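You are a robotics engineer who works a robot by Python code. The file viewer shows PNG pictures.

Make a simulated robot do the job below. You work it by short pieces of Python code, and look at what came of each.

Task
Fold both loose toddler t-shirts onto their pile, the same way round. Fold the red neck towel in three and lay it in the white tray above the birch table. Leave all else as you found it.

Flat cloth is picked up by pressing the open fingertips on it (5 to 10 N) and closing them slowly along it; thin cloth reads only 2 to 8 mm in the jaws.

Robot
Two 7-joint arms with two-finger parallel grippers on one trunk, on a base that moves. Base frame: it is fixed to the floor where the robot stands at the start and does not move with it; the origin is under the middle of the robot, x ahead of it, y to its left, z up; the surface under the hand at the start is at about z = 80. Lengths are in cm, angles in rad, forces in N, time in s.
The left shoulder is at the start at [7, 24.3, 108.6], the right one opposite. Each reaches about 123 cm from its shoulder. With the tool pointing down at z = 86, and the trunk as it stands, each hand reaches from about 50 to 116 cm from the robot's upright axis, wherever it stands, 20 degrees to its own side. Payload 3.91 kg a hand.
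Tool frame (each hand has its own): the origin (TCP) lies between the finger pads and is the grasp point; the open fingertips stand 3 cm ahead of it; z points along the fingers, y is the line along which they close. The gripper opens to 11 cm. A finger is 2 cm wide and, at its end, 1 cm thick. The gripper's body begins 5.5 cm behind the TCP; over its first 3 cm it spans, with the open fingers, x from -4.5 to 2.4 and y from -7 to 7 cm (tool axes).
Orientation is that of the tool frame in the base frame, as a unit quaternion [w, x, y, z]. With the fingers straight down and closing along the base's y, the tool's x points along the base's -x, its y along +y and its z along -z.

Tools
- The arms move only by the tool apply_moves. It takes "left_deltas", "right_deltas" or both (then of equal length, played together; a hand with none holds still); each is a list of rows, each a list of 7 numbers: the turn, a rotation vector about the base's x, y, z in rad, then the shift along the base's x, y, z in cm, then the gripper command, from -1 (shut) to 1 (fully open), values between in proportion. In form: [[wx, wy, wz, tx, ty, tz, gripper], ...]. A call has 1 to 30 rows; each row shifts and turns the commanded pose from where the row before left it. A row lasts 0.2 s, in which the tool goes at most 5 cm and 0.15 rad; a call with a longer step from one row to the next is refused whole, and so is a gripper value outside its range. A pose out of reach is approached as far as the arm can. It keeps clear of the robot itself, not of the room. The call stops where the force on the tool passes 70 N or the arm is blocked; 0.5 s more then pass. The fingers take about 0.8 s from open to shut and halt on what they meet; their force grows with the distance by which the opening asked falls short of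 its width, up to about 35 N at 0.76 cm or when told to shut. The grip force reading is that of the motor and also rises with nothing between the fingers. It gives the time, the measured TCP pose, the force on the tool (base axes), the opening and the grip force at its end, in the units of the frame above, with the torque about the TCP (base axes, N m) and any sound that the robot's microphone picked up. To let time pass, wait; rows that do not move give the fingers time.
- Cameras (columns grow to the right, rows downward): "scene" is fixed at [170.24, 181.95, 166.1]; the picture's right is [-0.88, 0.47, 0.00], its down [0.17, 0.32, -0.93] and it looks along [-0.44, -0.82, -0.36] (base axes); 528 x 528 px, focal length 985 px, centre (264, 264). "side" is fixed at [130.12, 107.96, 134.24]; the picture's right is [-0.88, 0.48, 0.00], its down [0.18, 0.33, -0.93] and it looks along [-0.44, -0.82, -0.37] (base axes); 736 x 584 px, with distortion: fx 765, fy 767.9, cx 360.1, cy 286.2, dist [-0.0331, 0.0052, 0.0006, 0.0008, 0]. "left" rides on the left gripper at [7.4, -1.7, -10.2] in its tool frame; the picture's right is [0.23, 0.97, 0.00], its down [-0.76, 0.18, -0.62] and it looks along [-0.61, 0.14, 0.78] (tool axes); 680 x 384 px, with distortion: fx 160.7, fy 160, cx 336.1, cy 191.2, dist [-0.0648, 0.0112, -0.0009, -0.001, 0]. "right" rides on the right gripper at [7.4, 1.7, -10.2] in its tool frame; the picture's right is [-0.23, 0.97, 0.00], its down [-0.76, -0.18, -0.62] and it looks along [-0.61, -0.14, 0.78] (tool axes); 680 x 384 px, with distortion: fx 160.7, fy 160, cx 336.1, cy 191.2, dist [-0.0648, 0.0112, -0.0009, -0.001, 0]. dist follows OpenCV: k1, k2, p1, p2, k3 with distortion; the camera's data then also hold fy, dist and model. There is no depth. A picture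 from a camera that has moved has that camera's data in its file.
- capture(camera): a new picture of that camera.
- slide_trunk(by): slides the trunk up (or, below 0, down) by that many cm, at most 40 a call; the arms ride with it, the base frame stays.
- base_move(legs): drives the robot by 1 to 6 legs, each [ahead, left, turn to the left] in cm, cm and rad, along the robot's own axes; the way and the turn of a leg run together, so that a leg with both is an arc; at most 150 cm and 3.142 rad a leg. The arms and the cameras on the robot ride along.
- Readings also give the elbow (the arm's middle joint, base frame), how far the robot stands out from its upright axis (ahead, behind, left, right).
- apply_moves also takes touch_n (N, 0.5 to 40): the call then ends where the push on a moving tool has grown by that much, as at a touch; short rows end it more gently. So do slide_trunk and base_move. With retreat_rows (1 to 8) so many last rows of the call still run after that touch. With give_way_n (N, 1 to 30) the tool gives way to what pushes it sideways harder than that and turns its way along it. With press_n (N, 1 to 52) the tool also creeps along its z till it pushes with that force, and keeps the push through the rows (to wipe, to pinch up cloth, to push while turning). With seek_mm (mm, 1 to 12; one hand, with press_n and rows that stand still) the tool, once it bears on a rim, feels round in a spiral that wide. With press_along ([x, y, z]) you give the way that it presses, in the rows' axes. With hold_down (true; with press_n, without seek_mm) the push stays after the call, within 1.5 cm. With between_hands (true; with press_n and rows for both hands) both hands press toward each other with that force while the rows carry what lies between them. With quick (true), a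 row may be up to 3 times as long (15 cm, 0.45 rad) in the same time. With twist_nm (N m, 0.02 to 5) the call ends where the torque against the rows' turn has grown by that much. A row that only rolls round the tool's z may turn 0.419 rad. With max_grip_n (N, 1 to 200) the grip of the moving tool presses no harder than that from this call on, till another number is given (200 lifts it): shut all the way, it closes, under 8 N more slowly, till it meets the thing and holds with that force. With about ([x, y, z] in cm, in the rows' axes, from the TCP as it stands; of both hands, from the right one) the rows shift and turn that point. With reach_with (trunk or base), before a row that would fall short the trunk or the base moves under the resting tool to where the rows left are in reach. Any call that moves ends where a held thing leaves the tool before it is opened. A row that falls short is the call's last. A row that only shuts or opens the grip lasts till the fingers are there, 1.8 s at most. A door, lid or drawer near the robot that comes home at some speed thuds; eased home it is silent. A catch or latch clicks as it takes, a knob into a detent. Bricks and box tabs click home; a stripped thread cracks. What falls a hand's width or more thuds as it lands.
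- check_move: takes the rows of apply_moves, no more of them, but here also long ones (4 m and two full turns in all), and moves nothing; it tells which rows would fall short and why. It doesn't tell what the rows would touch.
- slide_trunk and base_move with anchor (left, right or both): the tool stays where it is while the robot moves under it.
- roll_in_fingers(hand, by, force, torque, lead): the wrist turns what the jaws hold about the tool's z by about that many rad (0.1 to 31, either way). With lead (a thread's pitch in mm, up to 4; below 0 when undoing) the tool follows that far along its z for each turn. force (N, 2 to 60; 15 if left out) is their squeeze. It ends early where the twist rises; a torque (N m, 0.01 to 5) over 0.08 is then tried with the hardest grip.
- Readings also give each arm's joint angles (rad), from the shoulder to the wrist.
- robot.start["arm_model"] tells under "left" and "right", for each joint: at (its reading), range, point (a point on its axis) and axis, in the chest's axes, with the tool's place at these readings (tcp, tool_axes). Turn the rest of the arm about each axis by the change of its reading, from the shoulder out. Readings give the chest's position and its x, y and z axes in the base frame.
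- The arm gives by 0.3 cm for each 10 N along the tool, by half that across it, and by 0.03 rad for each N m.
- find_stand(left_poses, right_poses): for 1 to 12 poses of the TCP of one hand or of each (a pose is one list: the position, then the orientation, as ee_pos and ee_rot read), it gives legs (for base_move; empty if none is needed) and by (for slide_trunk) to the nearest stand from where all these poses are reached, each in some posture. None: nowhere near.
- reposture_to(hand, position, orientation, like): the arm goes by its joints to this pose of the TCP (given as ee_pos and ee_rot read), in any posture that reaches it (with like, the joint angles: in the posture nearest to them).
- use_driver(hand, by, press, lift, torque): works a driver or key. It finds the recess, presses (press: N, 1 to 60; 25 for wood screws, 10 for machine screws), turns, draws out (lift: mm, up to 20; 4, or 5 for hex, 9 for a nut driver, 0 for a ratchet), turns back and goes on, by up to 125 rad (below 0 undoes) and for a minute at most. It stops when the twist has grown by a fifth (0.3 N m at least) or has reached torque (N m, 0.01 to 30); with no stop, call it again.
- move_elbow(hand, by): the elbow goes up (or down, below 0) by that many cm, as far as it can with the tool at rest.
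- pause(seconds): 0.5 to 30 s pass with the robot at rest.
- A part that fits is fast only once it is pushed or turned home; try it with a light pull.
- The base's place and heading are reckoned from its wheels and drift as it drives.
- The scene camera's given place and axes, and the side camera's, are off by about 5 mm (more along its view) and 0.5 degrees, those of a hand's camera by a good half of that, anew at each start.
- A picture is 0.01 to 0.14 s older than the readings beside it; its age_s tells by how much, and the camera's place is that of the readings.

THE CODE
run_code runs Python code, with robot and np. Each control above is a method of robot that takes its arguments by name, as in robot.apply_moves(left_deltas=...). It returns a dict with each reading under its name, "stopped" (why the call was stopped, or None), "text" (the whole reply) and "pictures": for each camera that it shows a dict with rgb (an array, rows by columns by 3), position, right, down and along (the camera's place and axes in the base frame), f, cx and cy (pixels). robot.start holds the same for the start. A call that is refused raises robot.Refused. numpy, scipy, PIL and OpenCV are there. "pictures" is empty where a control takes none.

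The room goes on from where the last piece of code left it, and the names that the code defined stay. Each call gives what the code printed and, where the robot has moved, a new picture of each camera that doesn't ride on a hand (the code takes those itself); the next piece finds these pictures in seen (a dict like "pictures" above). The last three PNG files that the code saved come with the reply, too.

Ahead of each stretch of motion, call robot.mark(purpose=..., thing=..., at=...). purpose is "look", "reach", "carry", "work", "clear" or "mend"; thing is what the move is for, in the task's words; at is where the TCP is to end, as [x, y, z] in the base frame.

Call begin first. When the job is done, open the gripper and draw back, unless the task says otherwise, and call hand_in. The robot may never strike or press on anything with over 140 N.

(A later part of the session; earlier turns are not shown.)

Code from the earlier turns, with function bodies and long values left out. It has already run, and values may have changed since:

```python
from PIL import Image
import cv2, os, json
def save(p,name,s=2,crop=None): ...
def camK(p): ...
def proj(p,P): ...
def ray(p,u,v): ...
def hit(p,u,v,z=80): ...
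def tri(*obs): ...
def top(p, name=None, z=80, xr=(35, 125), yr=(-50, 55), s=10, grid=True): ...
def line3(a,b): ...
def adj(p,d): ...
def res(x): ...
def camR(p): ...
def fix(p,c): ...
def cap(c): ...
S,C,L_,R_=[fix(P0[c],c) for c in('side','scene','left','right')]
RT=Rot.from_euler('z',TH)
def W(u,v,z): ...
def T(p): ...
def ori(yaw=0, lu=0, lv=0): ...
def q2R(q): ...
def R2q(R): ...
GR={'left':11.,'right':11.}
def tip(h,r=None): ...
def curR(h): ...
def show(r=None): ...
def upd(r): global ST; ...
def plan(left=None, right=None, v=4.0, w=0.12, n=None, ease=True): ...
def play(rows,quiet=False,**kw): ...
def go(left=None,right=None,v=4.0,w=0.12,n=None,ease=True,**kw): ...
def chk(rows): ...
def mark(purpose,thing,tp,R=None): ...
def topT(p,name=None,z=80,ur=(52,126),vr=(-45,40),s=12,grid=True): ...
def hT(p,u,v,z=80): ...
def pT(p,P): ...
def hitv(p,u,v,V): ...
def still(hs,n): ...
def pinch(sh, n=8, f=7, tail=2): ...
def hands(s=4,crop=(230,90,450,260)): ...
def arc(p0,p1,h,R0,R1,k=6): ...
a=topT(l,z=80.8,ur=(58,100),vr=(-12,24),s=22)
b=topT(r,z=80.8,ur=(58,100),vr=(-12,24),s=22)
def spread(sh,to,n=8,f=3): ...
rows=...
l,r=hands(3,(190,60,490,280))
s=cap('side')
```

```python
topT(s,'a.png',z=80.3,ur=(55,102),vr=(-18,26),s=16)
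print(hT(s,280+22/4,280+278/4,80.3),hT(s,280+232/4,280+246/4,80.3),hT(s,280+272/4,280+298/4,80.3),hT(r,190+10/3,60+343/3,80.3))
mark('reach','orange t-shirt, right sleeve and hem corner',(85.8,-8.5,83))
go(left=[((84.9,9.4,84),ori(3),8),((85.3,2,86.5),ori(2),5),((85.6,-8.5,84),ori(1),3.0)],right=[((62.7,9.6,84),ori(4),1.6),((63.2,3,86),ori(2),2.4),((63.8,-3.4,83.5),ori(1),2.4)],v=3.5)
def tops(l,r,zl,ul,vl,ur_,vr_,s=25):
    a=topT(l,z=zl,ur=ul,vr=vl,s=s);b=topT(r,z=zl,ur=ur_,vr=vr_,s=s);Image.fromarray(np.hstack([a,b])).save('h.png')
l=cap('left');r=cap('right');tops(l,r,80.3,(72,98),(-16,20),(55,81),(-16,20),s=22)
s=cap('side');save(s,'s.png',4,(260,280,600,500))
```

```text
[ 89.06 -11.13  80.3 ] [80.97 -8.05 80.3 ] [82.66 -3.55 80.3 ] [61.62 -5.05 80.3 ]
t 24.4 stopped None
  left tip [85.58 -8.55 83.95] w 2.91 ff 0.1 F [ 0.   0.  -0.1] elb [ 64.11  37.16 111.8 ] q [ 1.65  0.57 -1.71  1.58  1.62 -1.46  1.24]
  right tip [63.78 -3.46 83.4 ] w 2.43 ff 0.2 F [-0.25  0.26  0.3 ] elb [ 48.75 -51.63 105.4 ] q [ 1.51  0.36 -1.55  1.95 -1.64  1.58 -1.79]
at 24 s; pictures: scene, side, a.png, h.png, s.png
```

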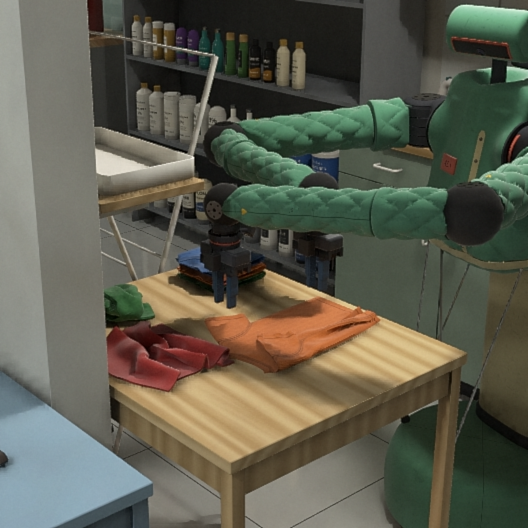

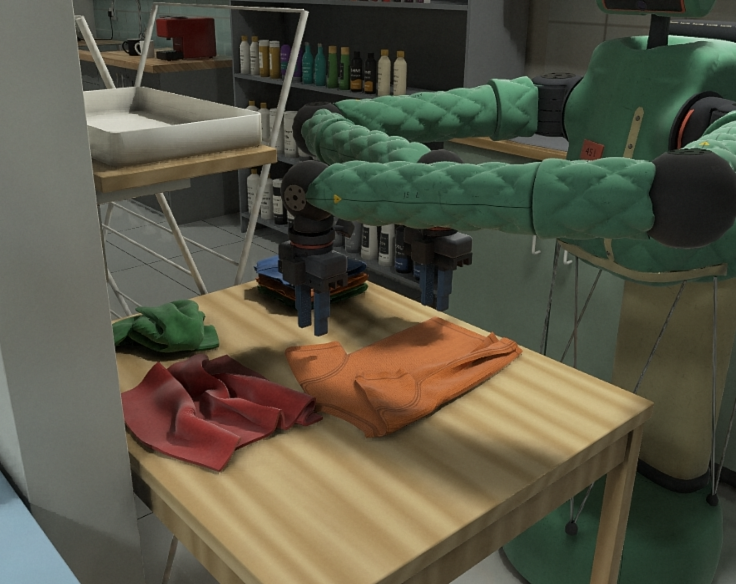

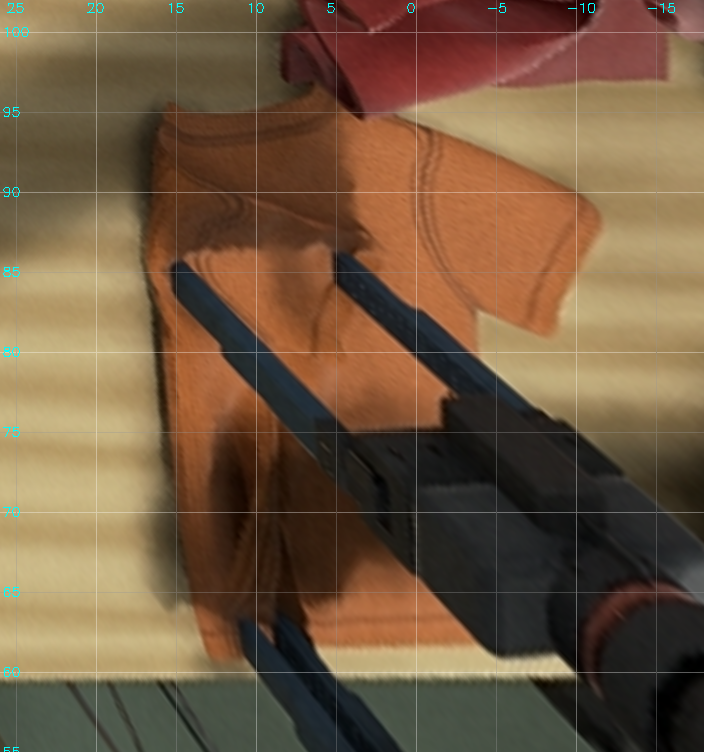

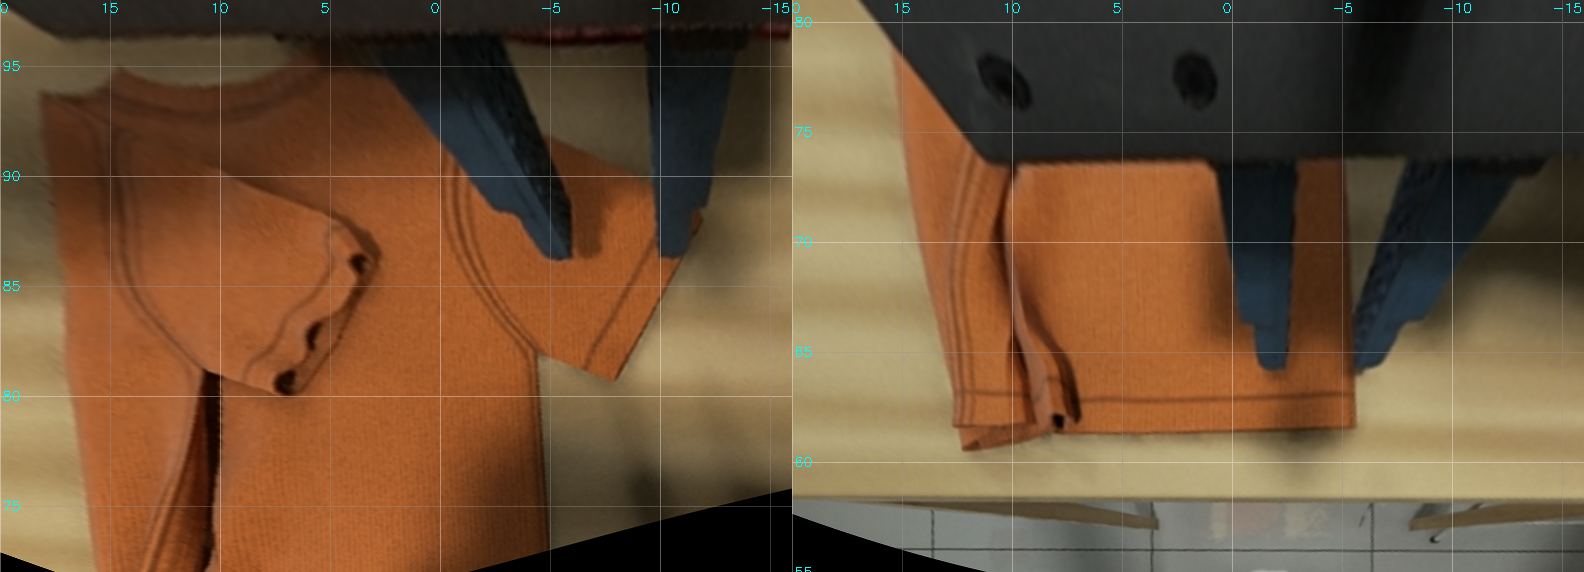

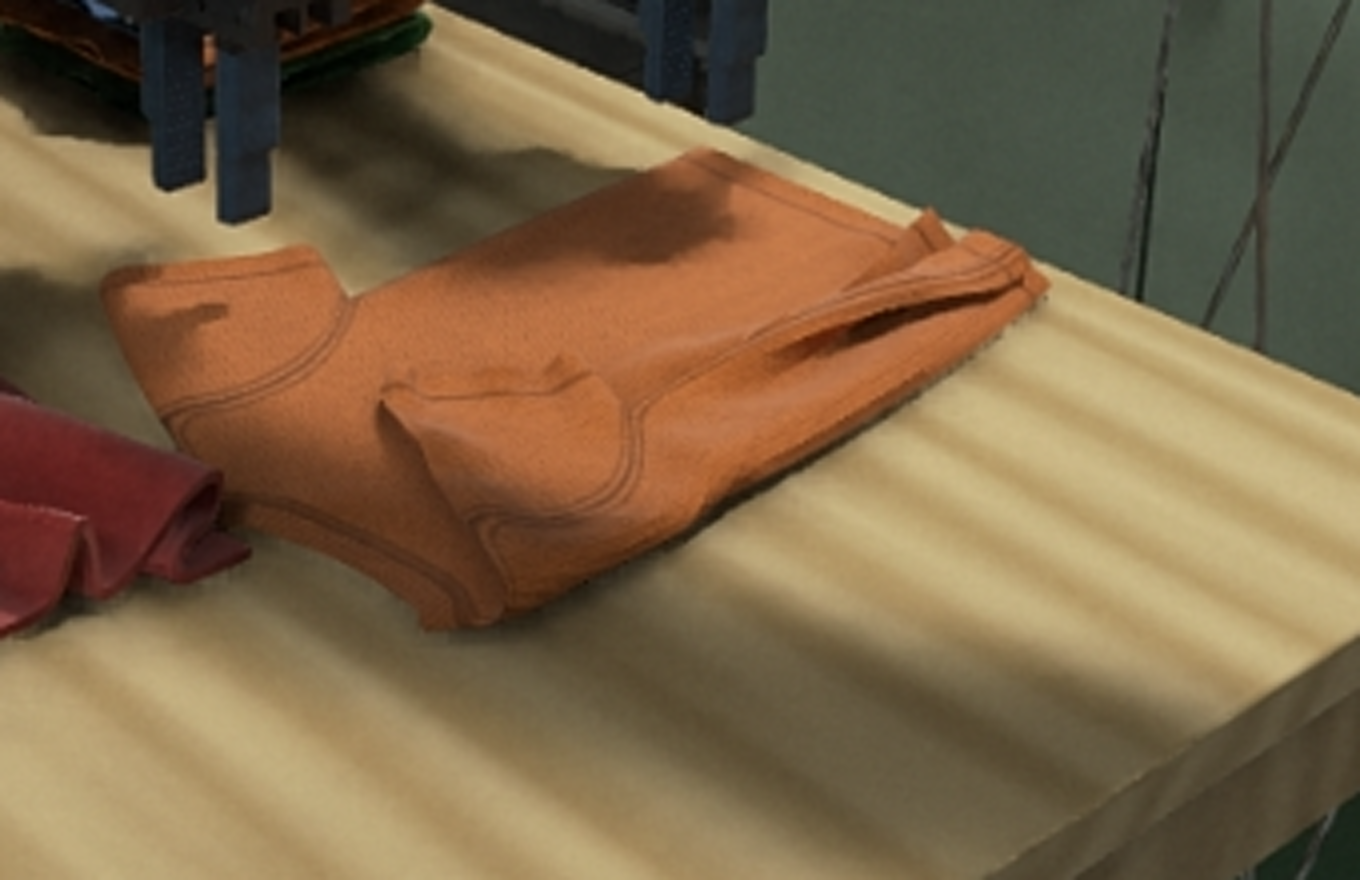

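```python
def pinch(sh,n=6,f=7,tail=2):
    rows={}
    for h,d in sh.items():
        d=RT.apply(np.array(d,float))/n;g=GR[h]
        rows[h+'_deltas']=[[0,0,0,*(d if i<n else d*0),max(0,g*(1-i/n))/5.5-1] for i in range(n+1+tail)]
    return play(rows,press_n=f)
mark('reach','orange t-shirt, right sleeve and hem corner',(86.6,-7.5,80.2))
go(left=[((86.6,-8.6,80.6),ori(2),2.6)],right=[((63.3,-3.6,80.55),ori(2),2.4)],n=4)
play(still(['left','right'],3),press_n=7)
pinch({'left':(0,1.15,0),'right':(0,1.05,0)})
l,r=hands()
s=cap('side');save(s,'s.png',4,(260,280,600,500))
```

```text
t 25.6 stopped None
  left tip [86.57 -8.59 80.56] w 2.61 ff 0.1 F [ 0.31  0.03 -0.1 ] elb [ 64.37  36.49 109.8 ] q [ 1.61  0.56 -1.72  1.54  1.6  -1.44  1.23]
  right tip [63.35 -3.51 80.57] w 2.43 ff 0.1 F [0.  0.  0.3] elb [ 48.77 -51.53 104.  ] q [ 1.48  0.36 -1.58  1.95 -1.68  1.57 -1.8 ]
t 26.4 stopped None
  left tip [86.57 -8.63 80.22] w 2.64 ff 0.3 F [ 1.21 -0.07  6.  ] elb [ 64.34  36.39 109.5 ] q [ 1.6   0.55 -1.72  1.54  1.6  -1.44  1.23]
  right tip [63.32 -3.56 80.17] w 2.4 ff 0.1 F [-0.11 -0.49  7.9 ] elb [ 48.65 -51.6  103.8 ] q [ 1.48  0.36 -1.58  1.95 -1.68  1.56 -1.8 ]
t 33.3 stopped None
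  left tip [86.57 -7.49 80.22] w 0.3 ff 13.9 F [ 0.82 -0.9   6.4 ] elb [ 64.07  37.47 109.4 ] q [ 1.6   0.57 -1.71  1.56  1.59 -1.44  1.23]
  right tip [63.3  -2.51 80.16] w 0.36 ff 20.8 F [-0.09 -1.31  9.1 ] elb [ 49.18 -50.6  103.6 ] q [ 1.48  0.34 -1.58  1.94 -1.68  1.57 -1.8 ]
at 33 s; pictures: scene, side, h.png, s.png
```

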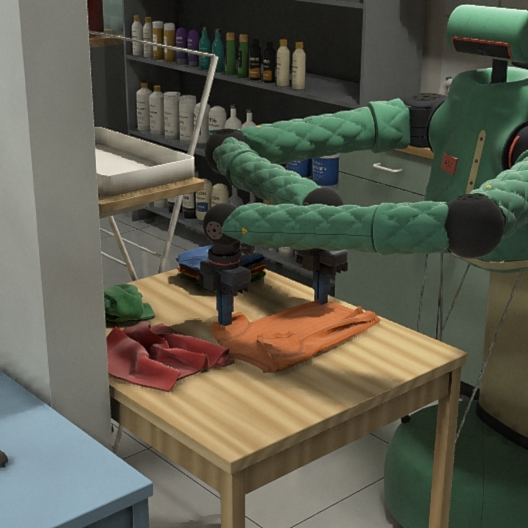

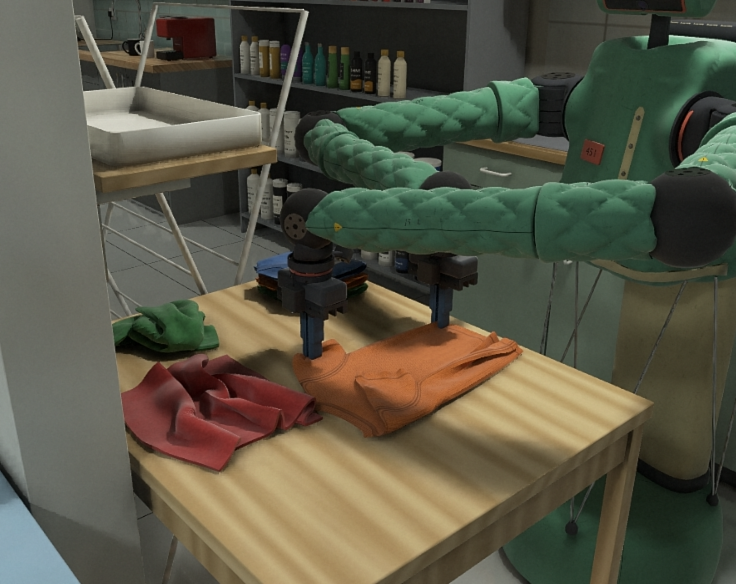

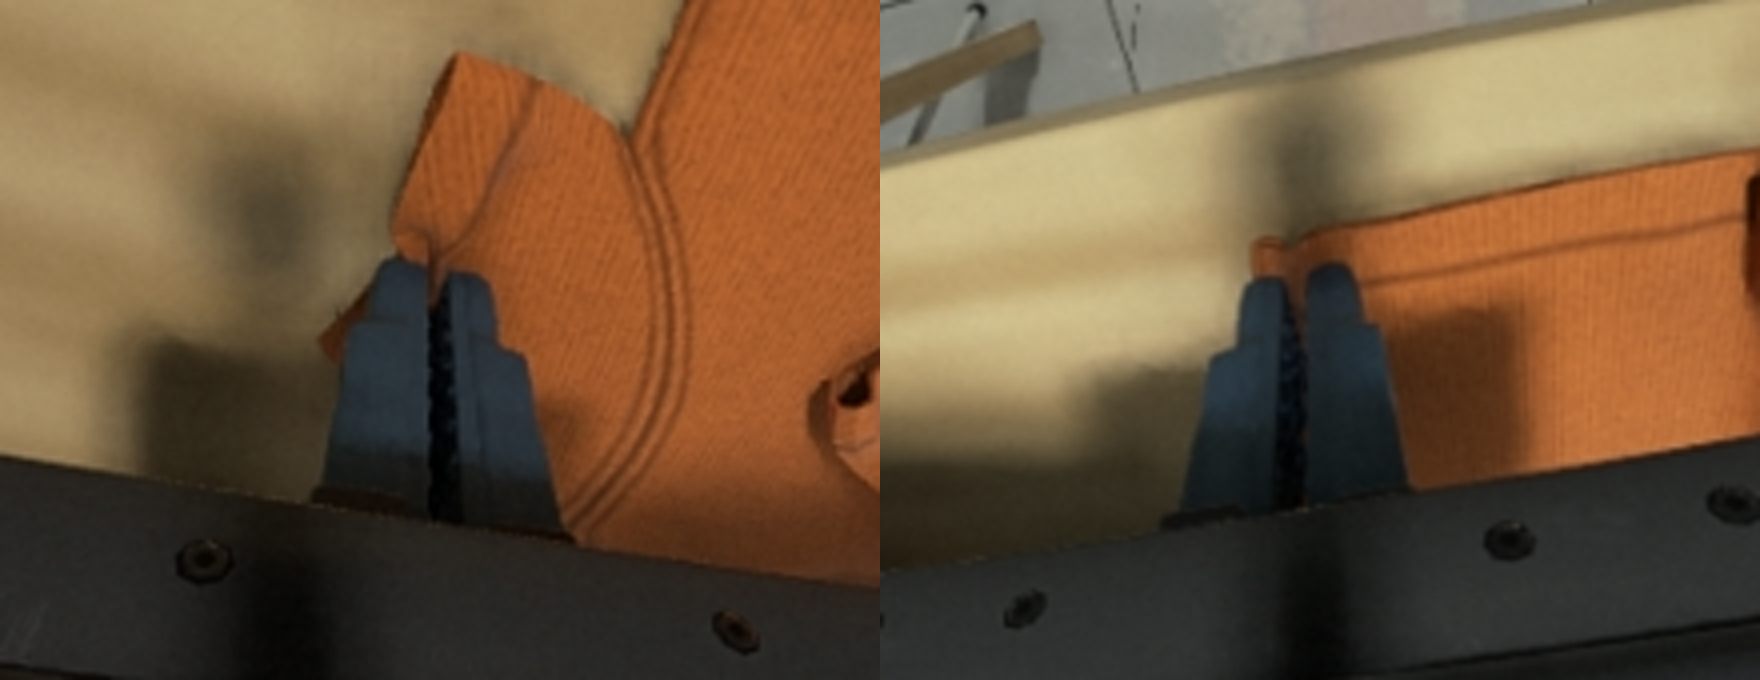

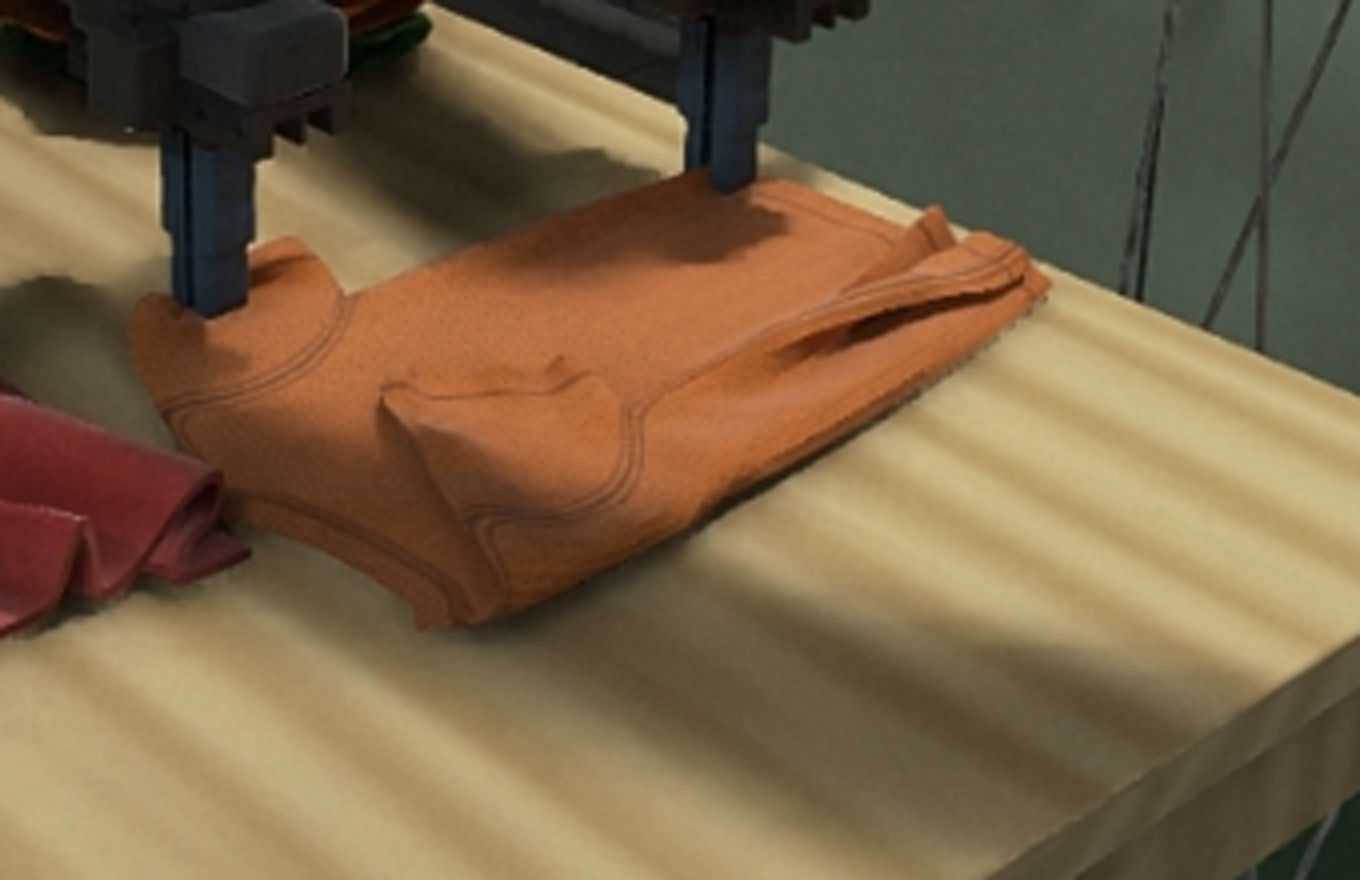

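```python
def pinch(sh,n=6,f=7):
    rows={}
    for h,d in sh.items():
        d=RT.apply(np.array(d,float));g=GR[h]
        k=np.r_[np.ones(n),.3,.3];k/=k.sum()
        rows[h+'_deltas']=[[0,0,0,*(d*k[i]),max(0,g*(1-i/n))/5.5-1] for i in range(n+2)]
    return play(rows,press_n=f)
rows=plan(left=arc(tip('left'),(85.6,13.1,82.3),7.5,ori(2),ori(2,0,45)),right=arc(tip('right'),(63.0,4.3,81.4),2.6,ori(2),ori(2,0,45)),v=2.6)
chk(rows)
mark('work','orange t-shirt, fold the right side in',(85.6,13.1,82.3),ori(2,0,45))
play(rows)
l,r=hands(3,(190,60,490,280))
s=cap('side');save(s,'s.png',4,(280,280,620,500))
```

```text
12 rows: every row is in reach
t 36.3 stopped None
  left tip [85.67 13.16 81.98] w 0.3 ff 12.9 F [-0.11 -0.49 -0.2 ] elb [ 48.05  62.14 102.2 ] q [ 1.31  1.11 -1.42  1.72  2.06 -0.98  0.64]
  right tip [63.02  4.31 81.13] w 0.33 ff 35.3 F [ 0.23 -0.36  0.6 ] elb [ 54.   -22.98 122.4 ] q [ 1.87 -0.19 -2.06  1.65 -1.36  1.81 -1.69]
at 37 s; pictures: scene, side, h.png, s.png
```

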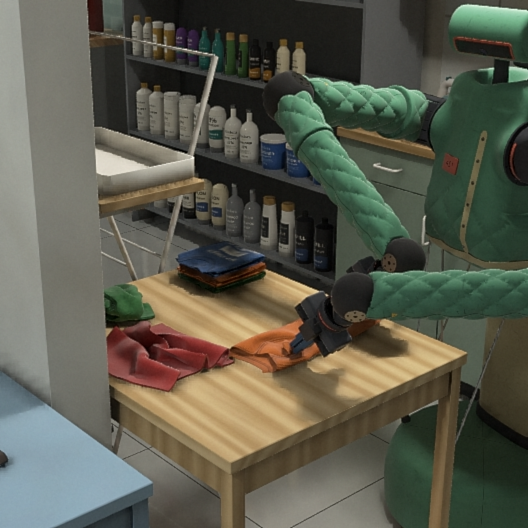

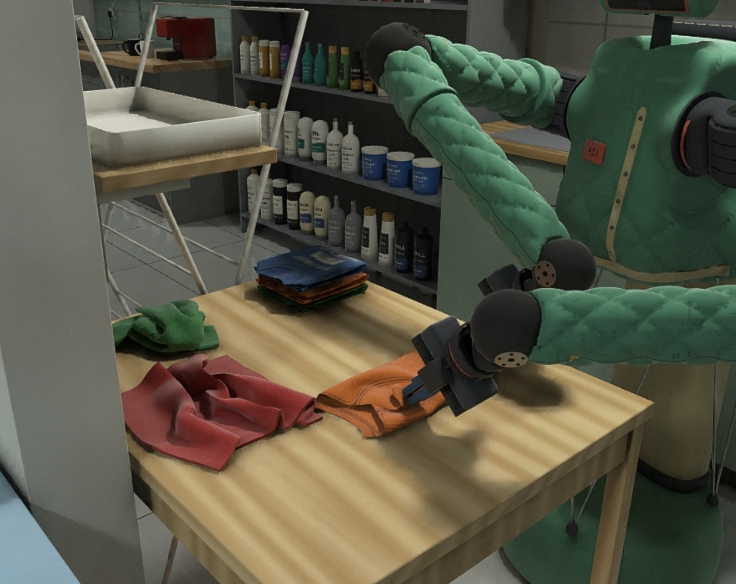

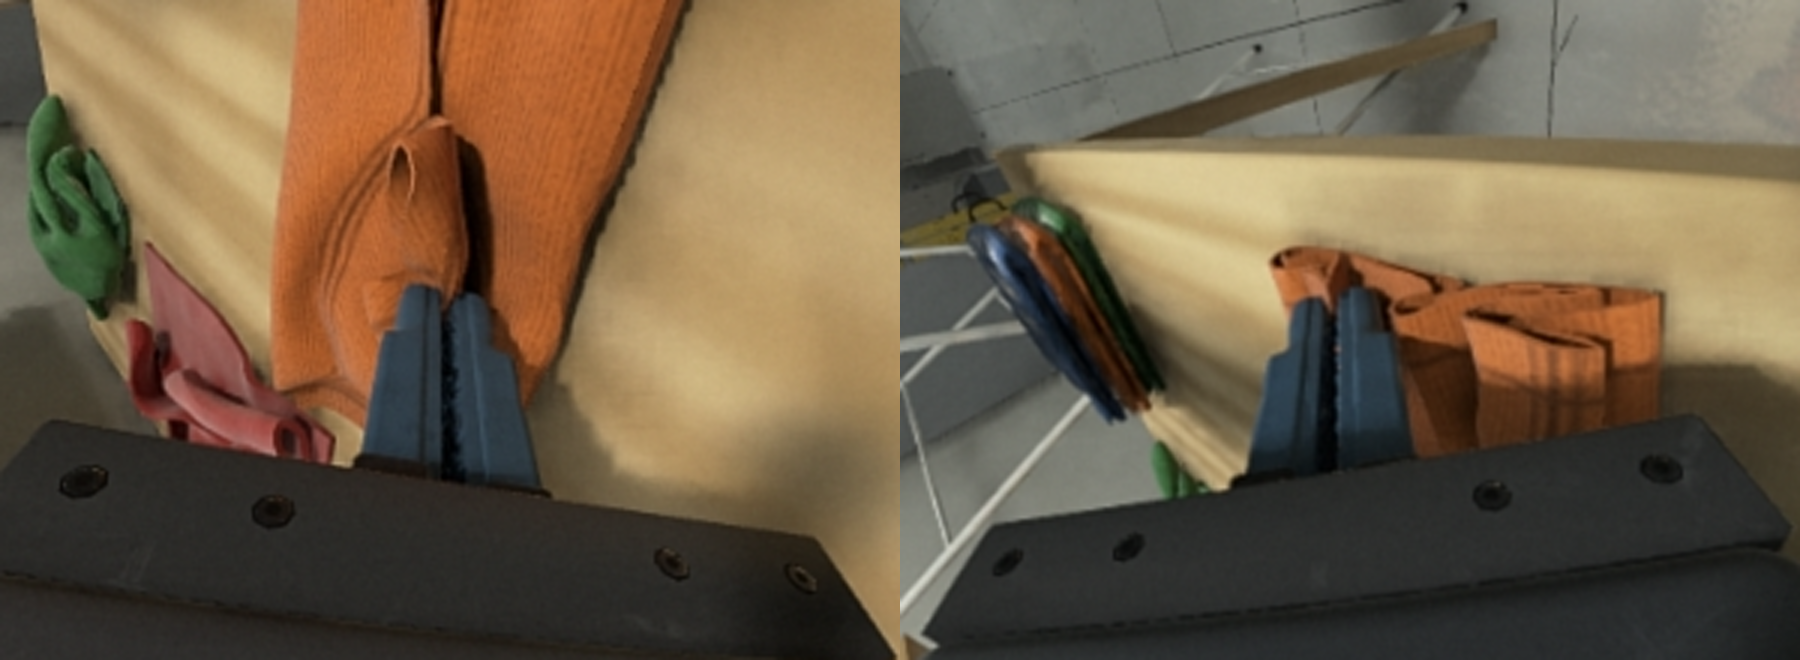

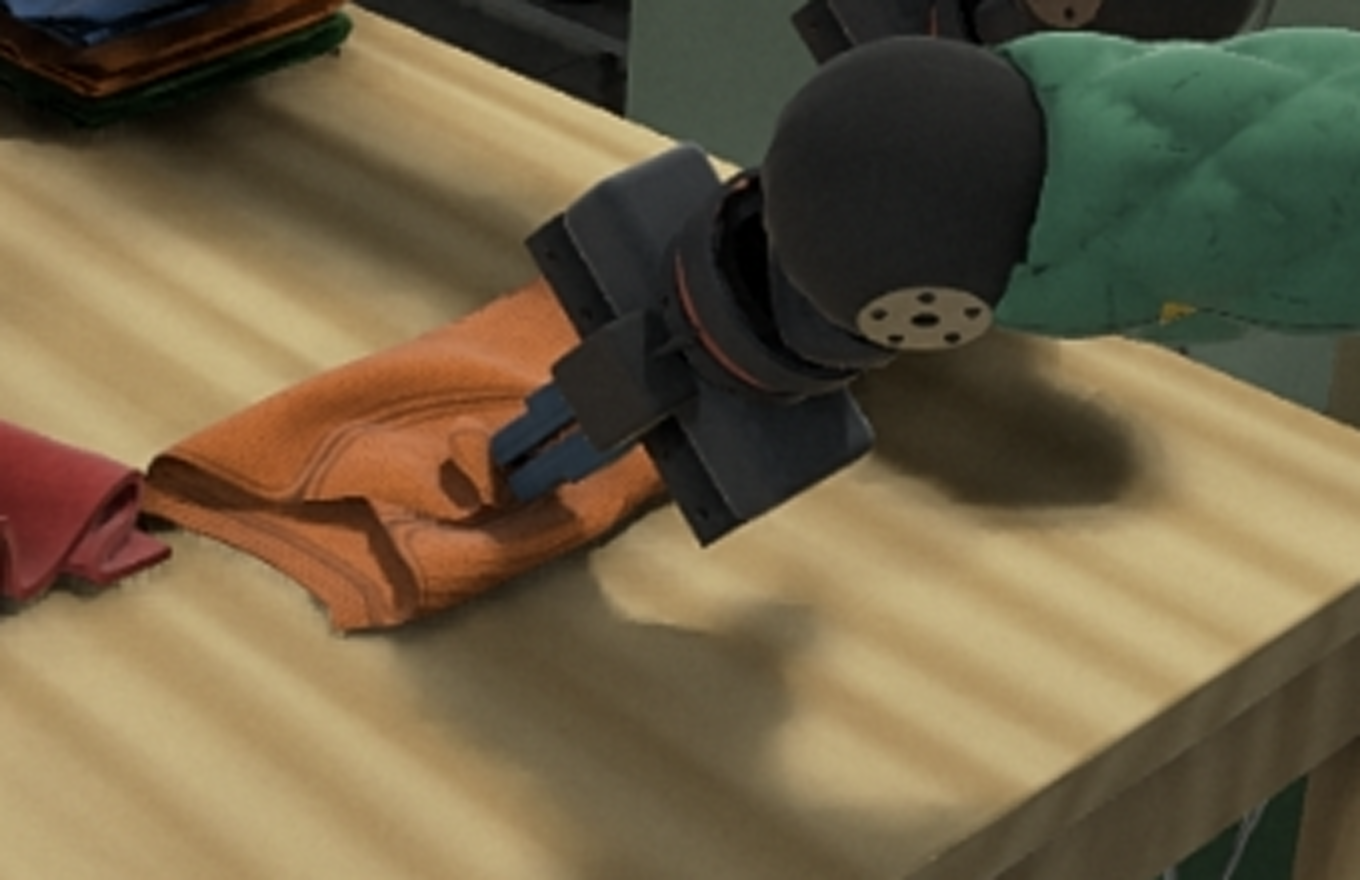

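```python
mark('clear','orange t-shirt, right side',(85.6,14,88))
tl=tip('left');tr=tip('right')
go(left=[(tl+[0,-.2,.5],None,1.8),(tl+[0,2.5,3.3],ori(2,0,35),2),((85.6,12,88),ori(2),2)],right=[(tr+[0,-.2,.5],None,1.8),(tr+[0,2.5,3.3],ori(2,0,35),2),((63,4,87),ori(2),2)],v=2)
l,r=hands(3,(190,60,490,280))
s=cap('side');save(s,'s.png',4,(280,280,620,500))
a=topT(l,z=81,ur=(58,100),vr=(-6,24),s=22);b=topT(r,z=81,ur=(58,100),vr=(-6,24),s=22)
Image.fromarray(np.hstack([a,b])).save('a.png')
```

```text
t 40.1 stopped None
  left tip [85.6  11.98 88.03] w 1.89 ff 0.0 F [ 0.1  -0.02 -0.2 ] elb [ 56.36  53.43 110.7 ] q [ 1.63  0.9  -1.61  1.74  1.59 -1.57  1.09]
  right tip [63.    3.93 86.95] w 1.95 ff 0.0 F [-0.02 -0.1   0.1 ] elb [ 51.15 -44.07 119.7 ] q [ 1.79  0.21 -1.77  1.89 -1.42  1.35 -1.75]
at 40 s; pictures: scene, side, h.png, s.png, a.png
```

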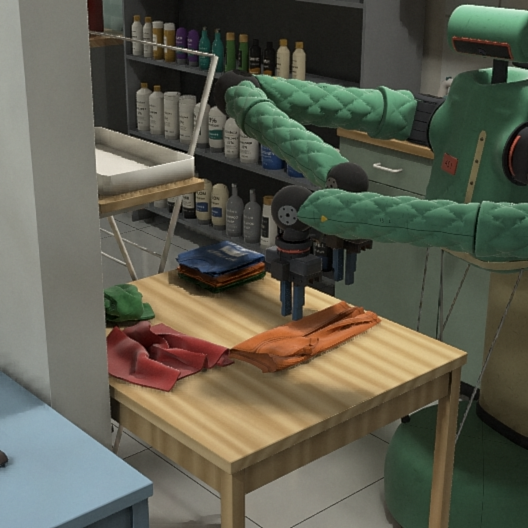

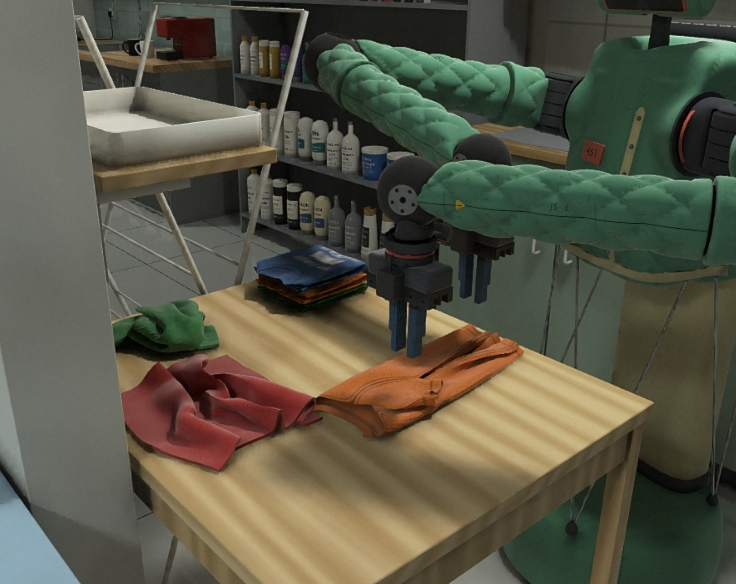

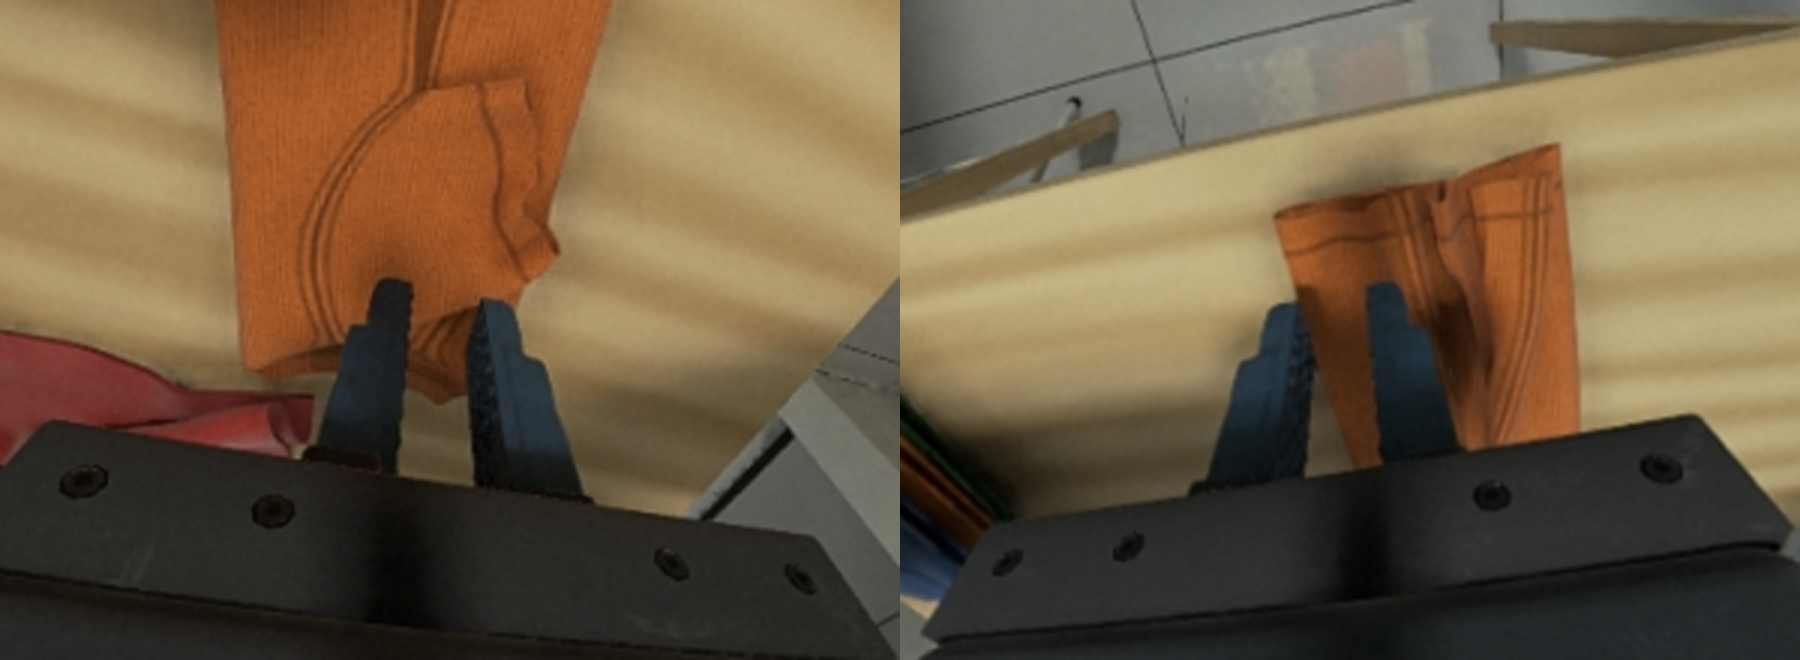

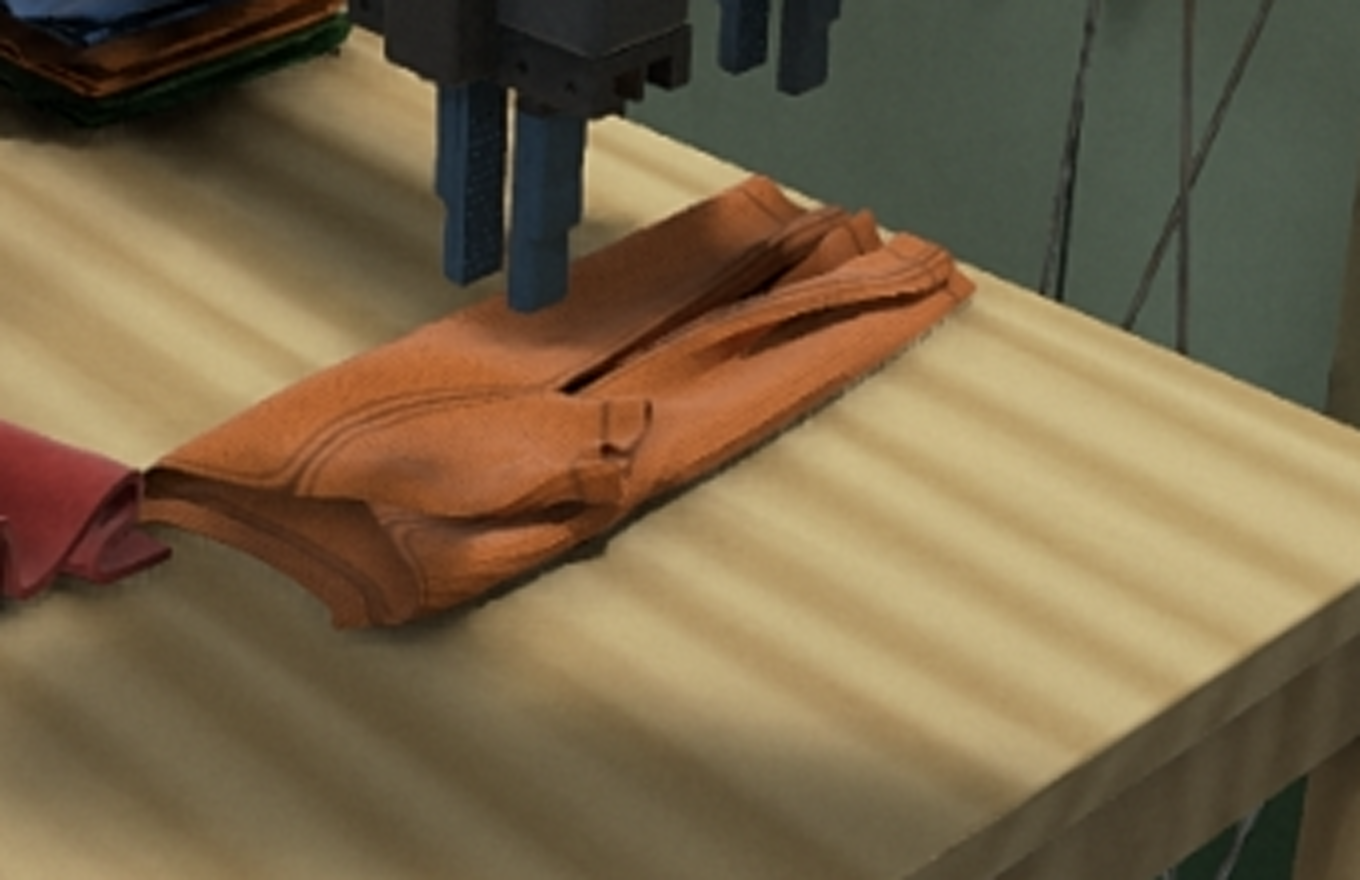

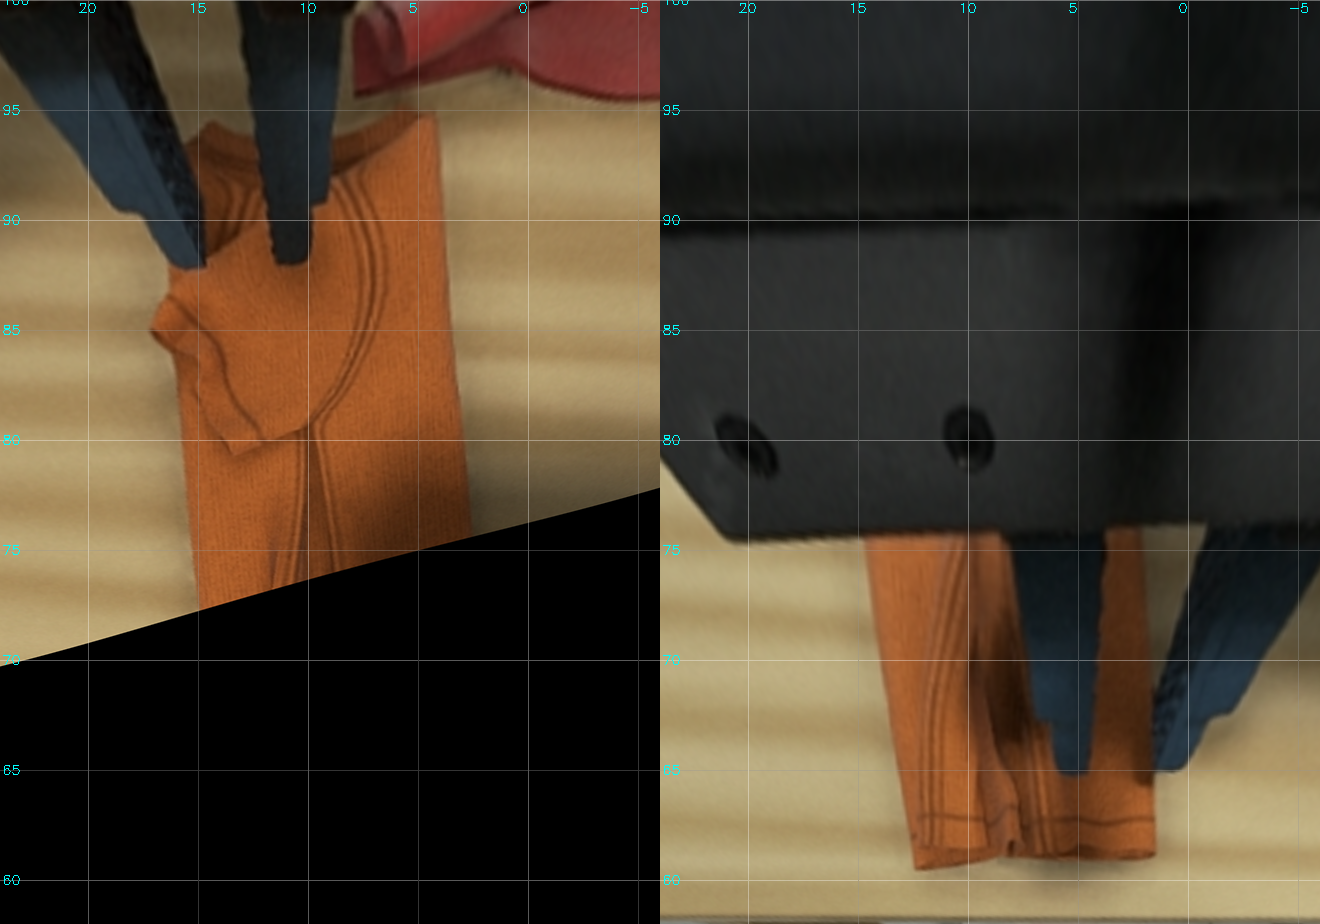

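```python
wl=[((92.5,11,84.5),ori(4),2.8)];wr=[((72,-12,90),ori(4),7)]
chk(plan(left=wl+[((93.3,11,80.2),None,0)]+arc((93.3,11,80.2),(63.7,8.2,83.8),11,ori(4),ori(4,-70)),right=wr*8))
for sg in (1,-1):
    rows=plan(left=[((78,9,93),ori(4,-35),0),((63.7,8.2,83.8),ori(4,-70),0),((57,7.4,83),ori(4+90*sg,-65),6),((58,7.4,81),None,0),((66,0,104),ori(60*sg,-20),0),((72,-20,106),ori(-40*sg),0),((70,-29,101),ori(-90*sg,10),0),((76,-29,88),ori(-90*sg,50),0)],right=wr*5+[((50,-25,95),None,None)]*3)
    chk(rows)
```

```text
22 rows: left hand would fall short: row 20, 21, 22 (row 20: joint 4 at its end (1 is at the shoulder); short by 2.5 cm and 0.07 rad; the last pose is in reach with the trunk moved by 5.0 cm; with reach_with the robot looks for a place from which the rows are in reach)
67 rows: left hand would fall short: row 4, 5, 6, 7, 8, 9, 10, 11, 14 (row 4: joint 4 at its end (1 is at the shoulder); short by 4.4 cm and 0.157 rad; another posture of the arm reaches the last pose; with reach_with the robot looks for a place from which the rows are in reach)
66 rows: left hand would fall short: row 4, 5, 6, 7, 8, 9, 10, 11, 14, 15 (row 4: joint 4 at its end (1 is at the shoulder); short by 4.3 cm and 0.157 rad; the last pose is in reach with the trunk moved by -5.0 cm; with reach_with the robot looks for a place from which the rows are in reach)
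at 40 s; pictures: scene, side
```

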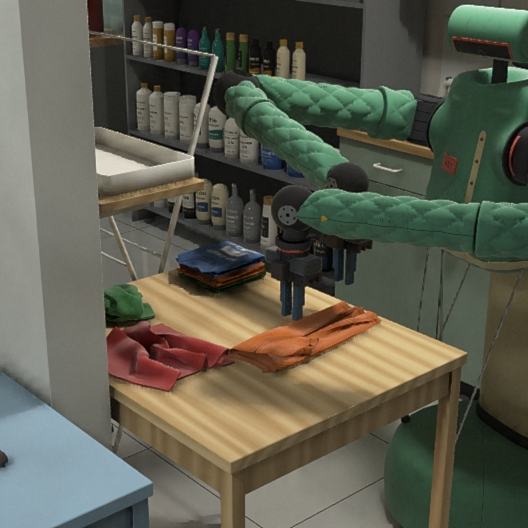

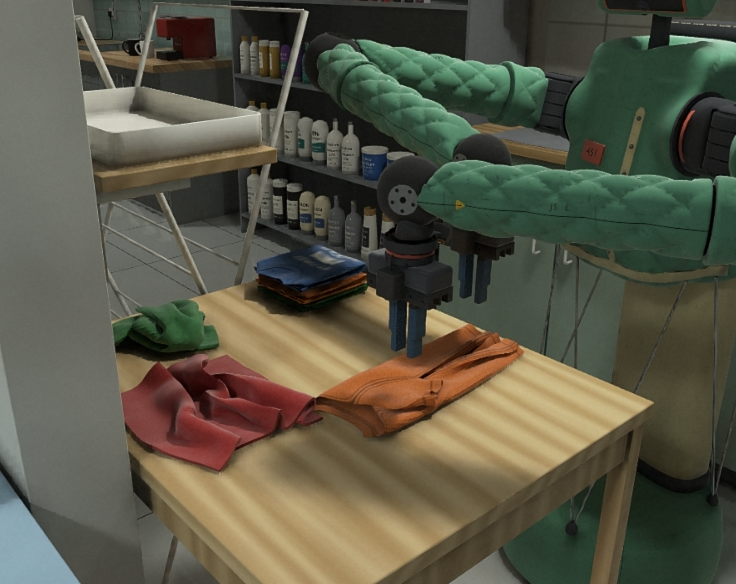

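```python
mark('reach','orange t-shirt, collar (trunk up for the reach)',tip('left'))
r=upd(robot.slide_trunk(by=14,anchor='both'));show();print(r['chest position'])
chk(plan(left=wl+[((93.3,11,80.2),None,0)]+arc((93.3,11,80.2),(63.7,8.2,83.8),11,ori(4),ori(4,-70)),right=wr*8))
for sg in (1,-1):
    rows=plan(left=[((78,9,93),ori(4,-35),0),((63.7,8.2,83.8),ori(4,-70),0),((57,7.4,83),ori(4+90*sg,-65),6),((58,7.4,81),None,0),((66,0,104),ori(60*sg,-20),0),((72,-20,106),ori(-40*sg),0),((70,-29,101),ori(-90*sg,10),0),((76,-29,88),ori(-90*sg,50),0)],right=wr*5+[((50,-25,95),None,None)]*3)
    chk(rows)
```

```text
t 42.8 stopped None
  left tip [85.55 11.99 87.96] w 1.89 ff 0.0 F [ 0.02  0.1  -0.2 ] elb [ 56.74  52.83 119.5 ] q [ 1.5   0.89 -1.69  1.71  1.49 -1.4   1.09]
  right tip [63.01  3.91 86.82] w 1.95 ff 0.0 F [0.26 0.25 0.1 ] elb [ 52.81 -42.59 125.9 ] q [ 1.66  0.17 -1.91  1.86 -1.59  1.24 -1.72]
[1.21, 0.39, 122.53]
22 rows: every row is in reach
67 rows: left hand would fall short: row 14 (row 14: the arm would meet the other arm; short by 1.1 cm and 0.087 rad; another posture of the arm reaches the last pose; with reach_with the robot looks for a place from which the rows are in reach)
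67 rows: left hand would fall short: row 14, 15 (row 14: the arm would meet the other arm; short by 2.7 cm and 0.209 rad; the last pose is in reach with the trunk moved by -10.0 cm; with reach_with the robot looks for a place from which the rows are in reach)
at 43 s; pictures: scene, side
```

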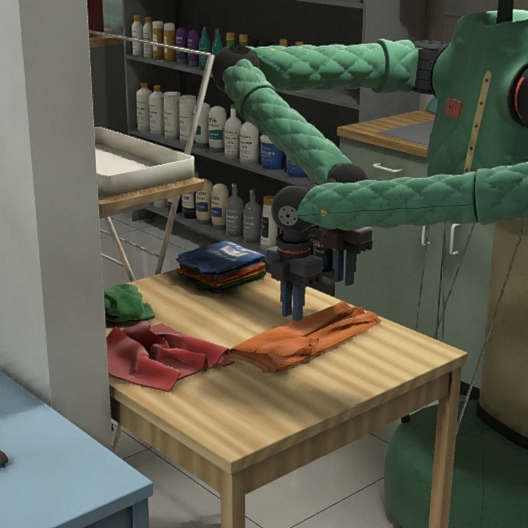

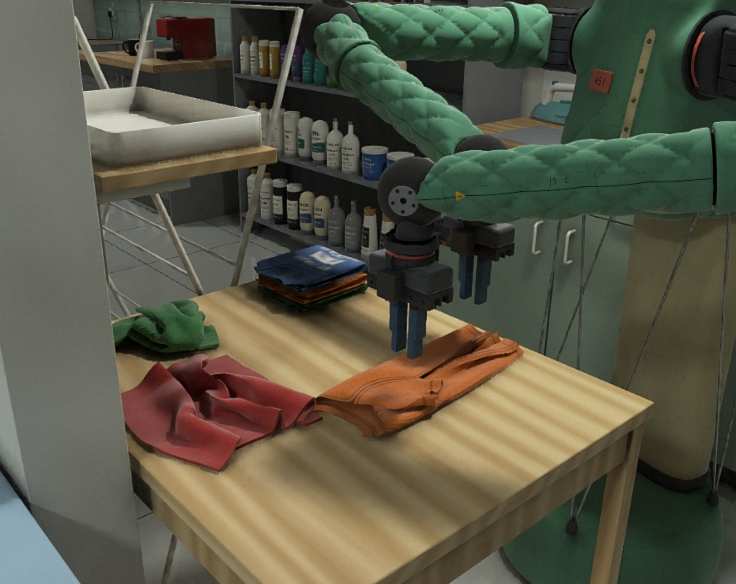

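```python
s=cap('side');c=cap('scene')
def pair(a,b,crop,k,name):
    f=lambda p:cv2.resize(p['rgb'][crop[1]:crop[3],crop[0]:crop[2]],None,fx=k,fy=k,interpolation=cv2.INTER_CUBIC)
    Image.fromarray(np.hstack([f(a),f(b)])).save(name)
pair(S,s,(130,0,370,300),3.5,'a.png');pair(C,c,(130,20,290,290),4,'b.png')
```

```text
at 43 s; pictures: a.png, b.png
```

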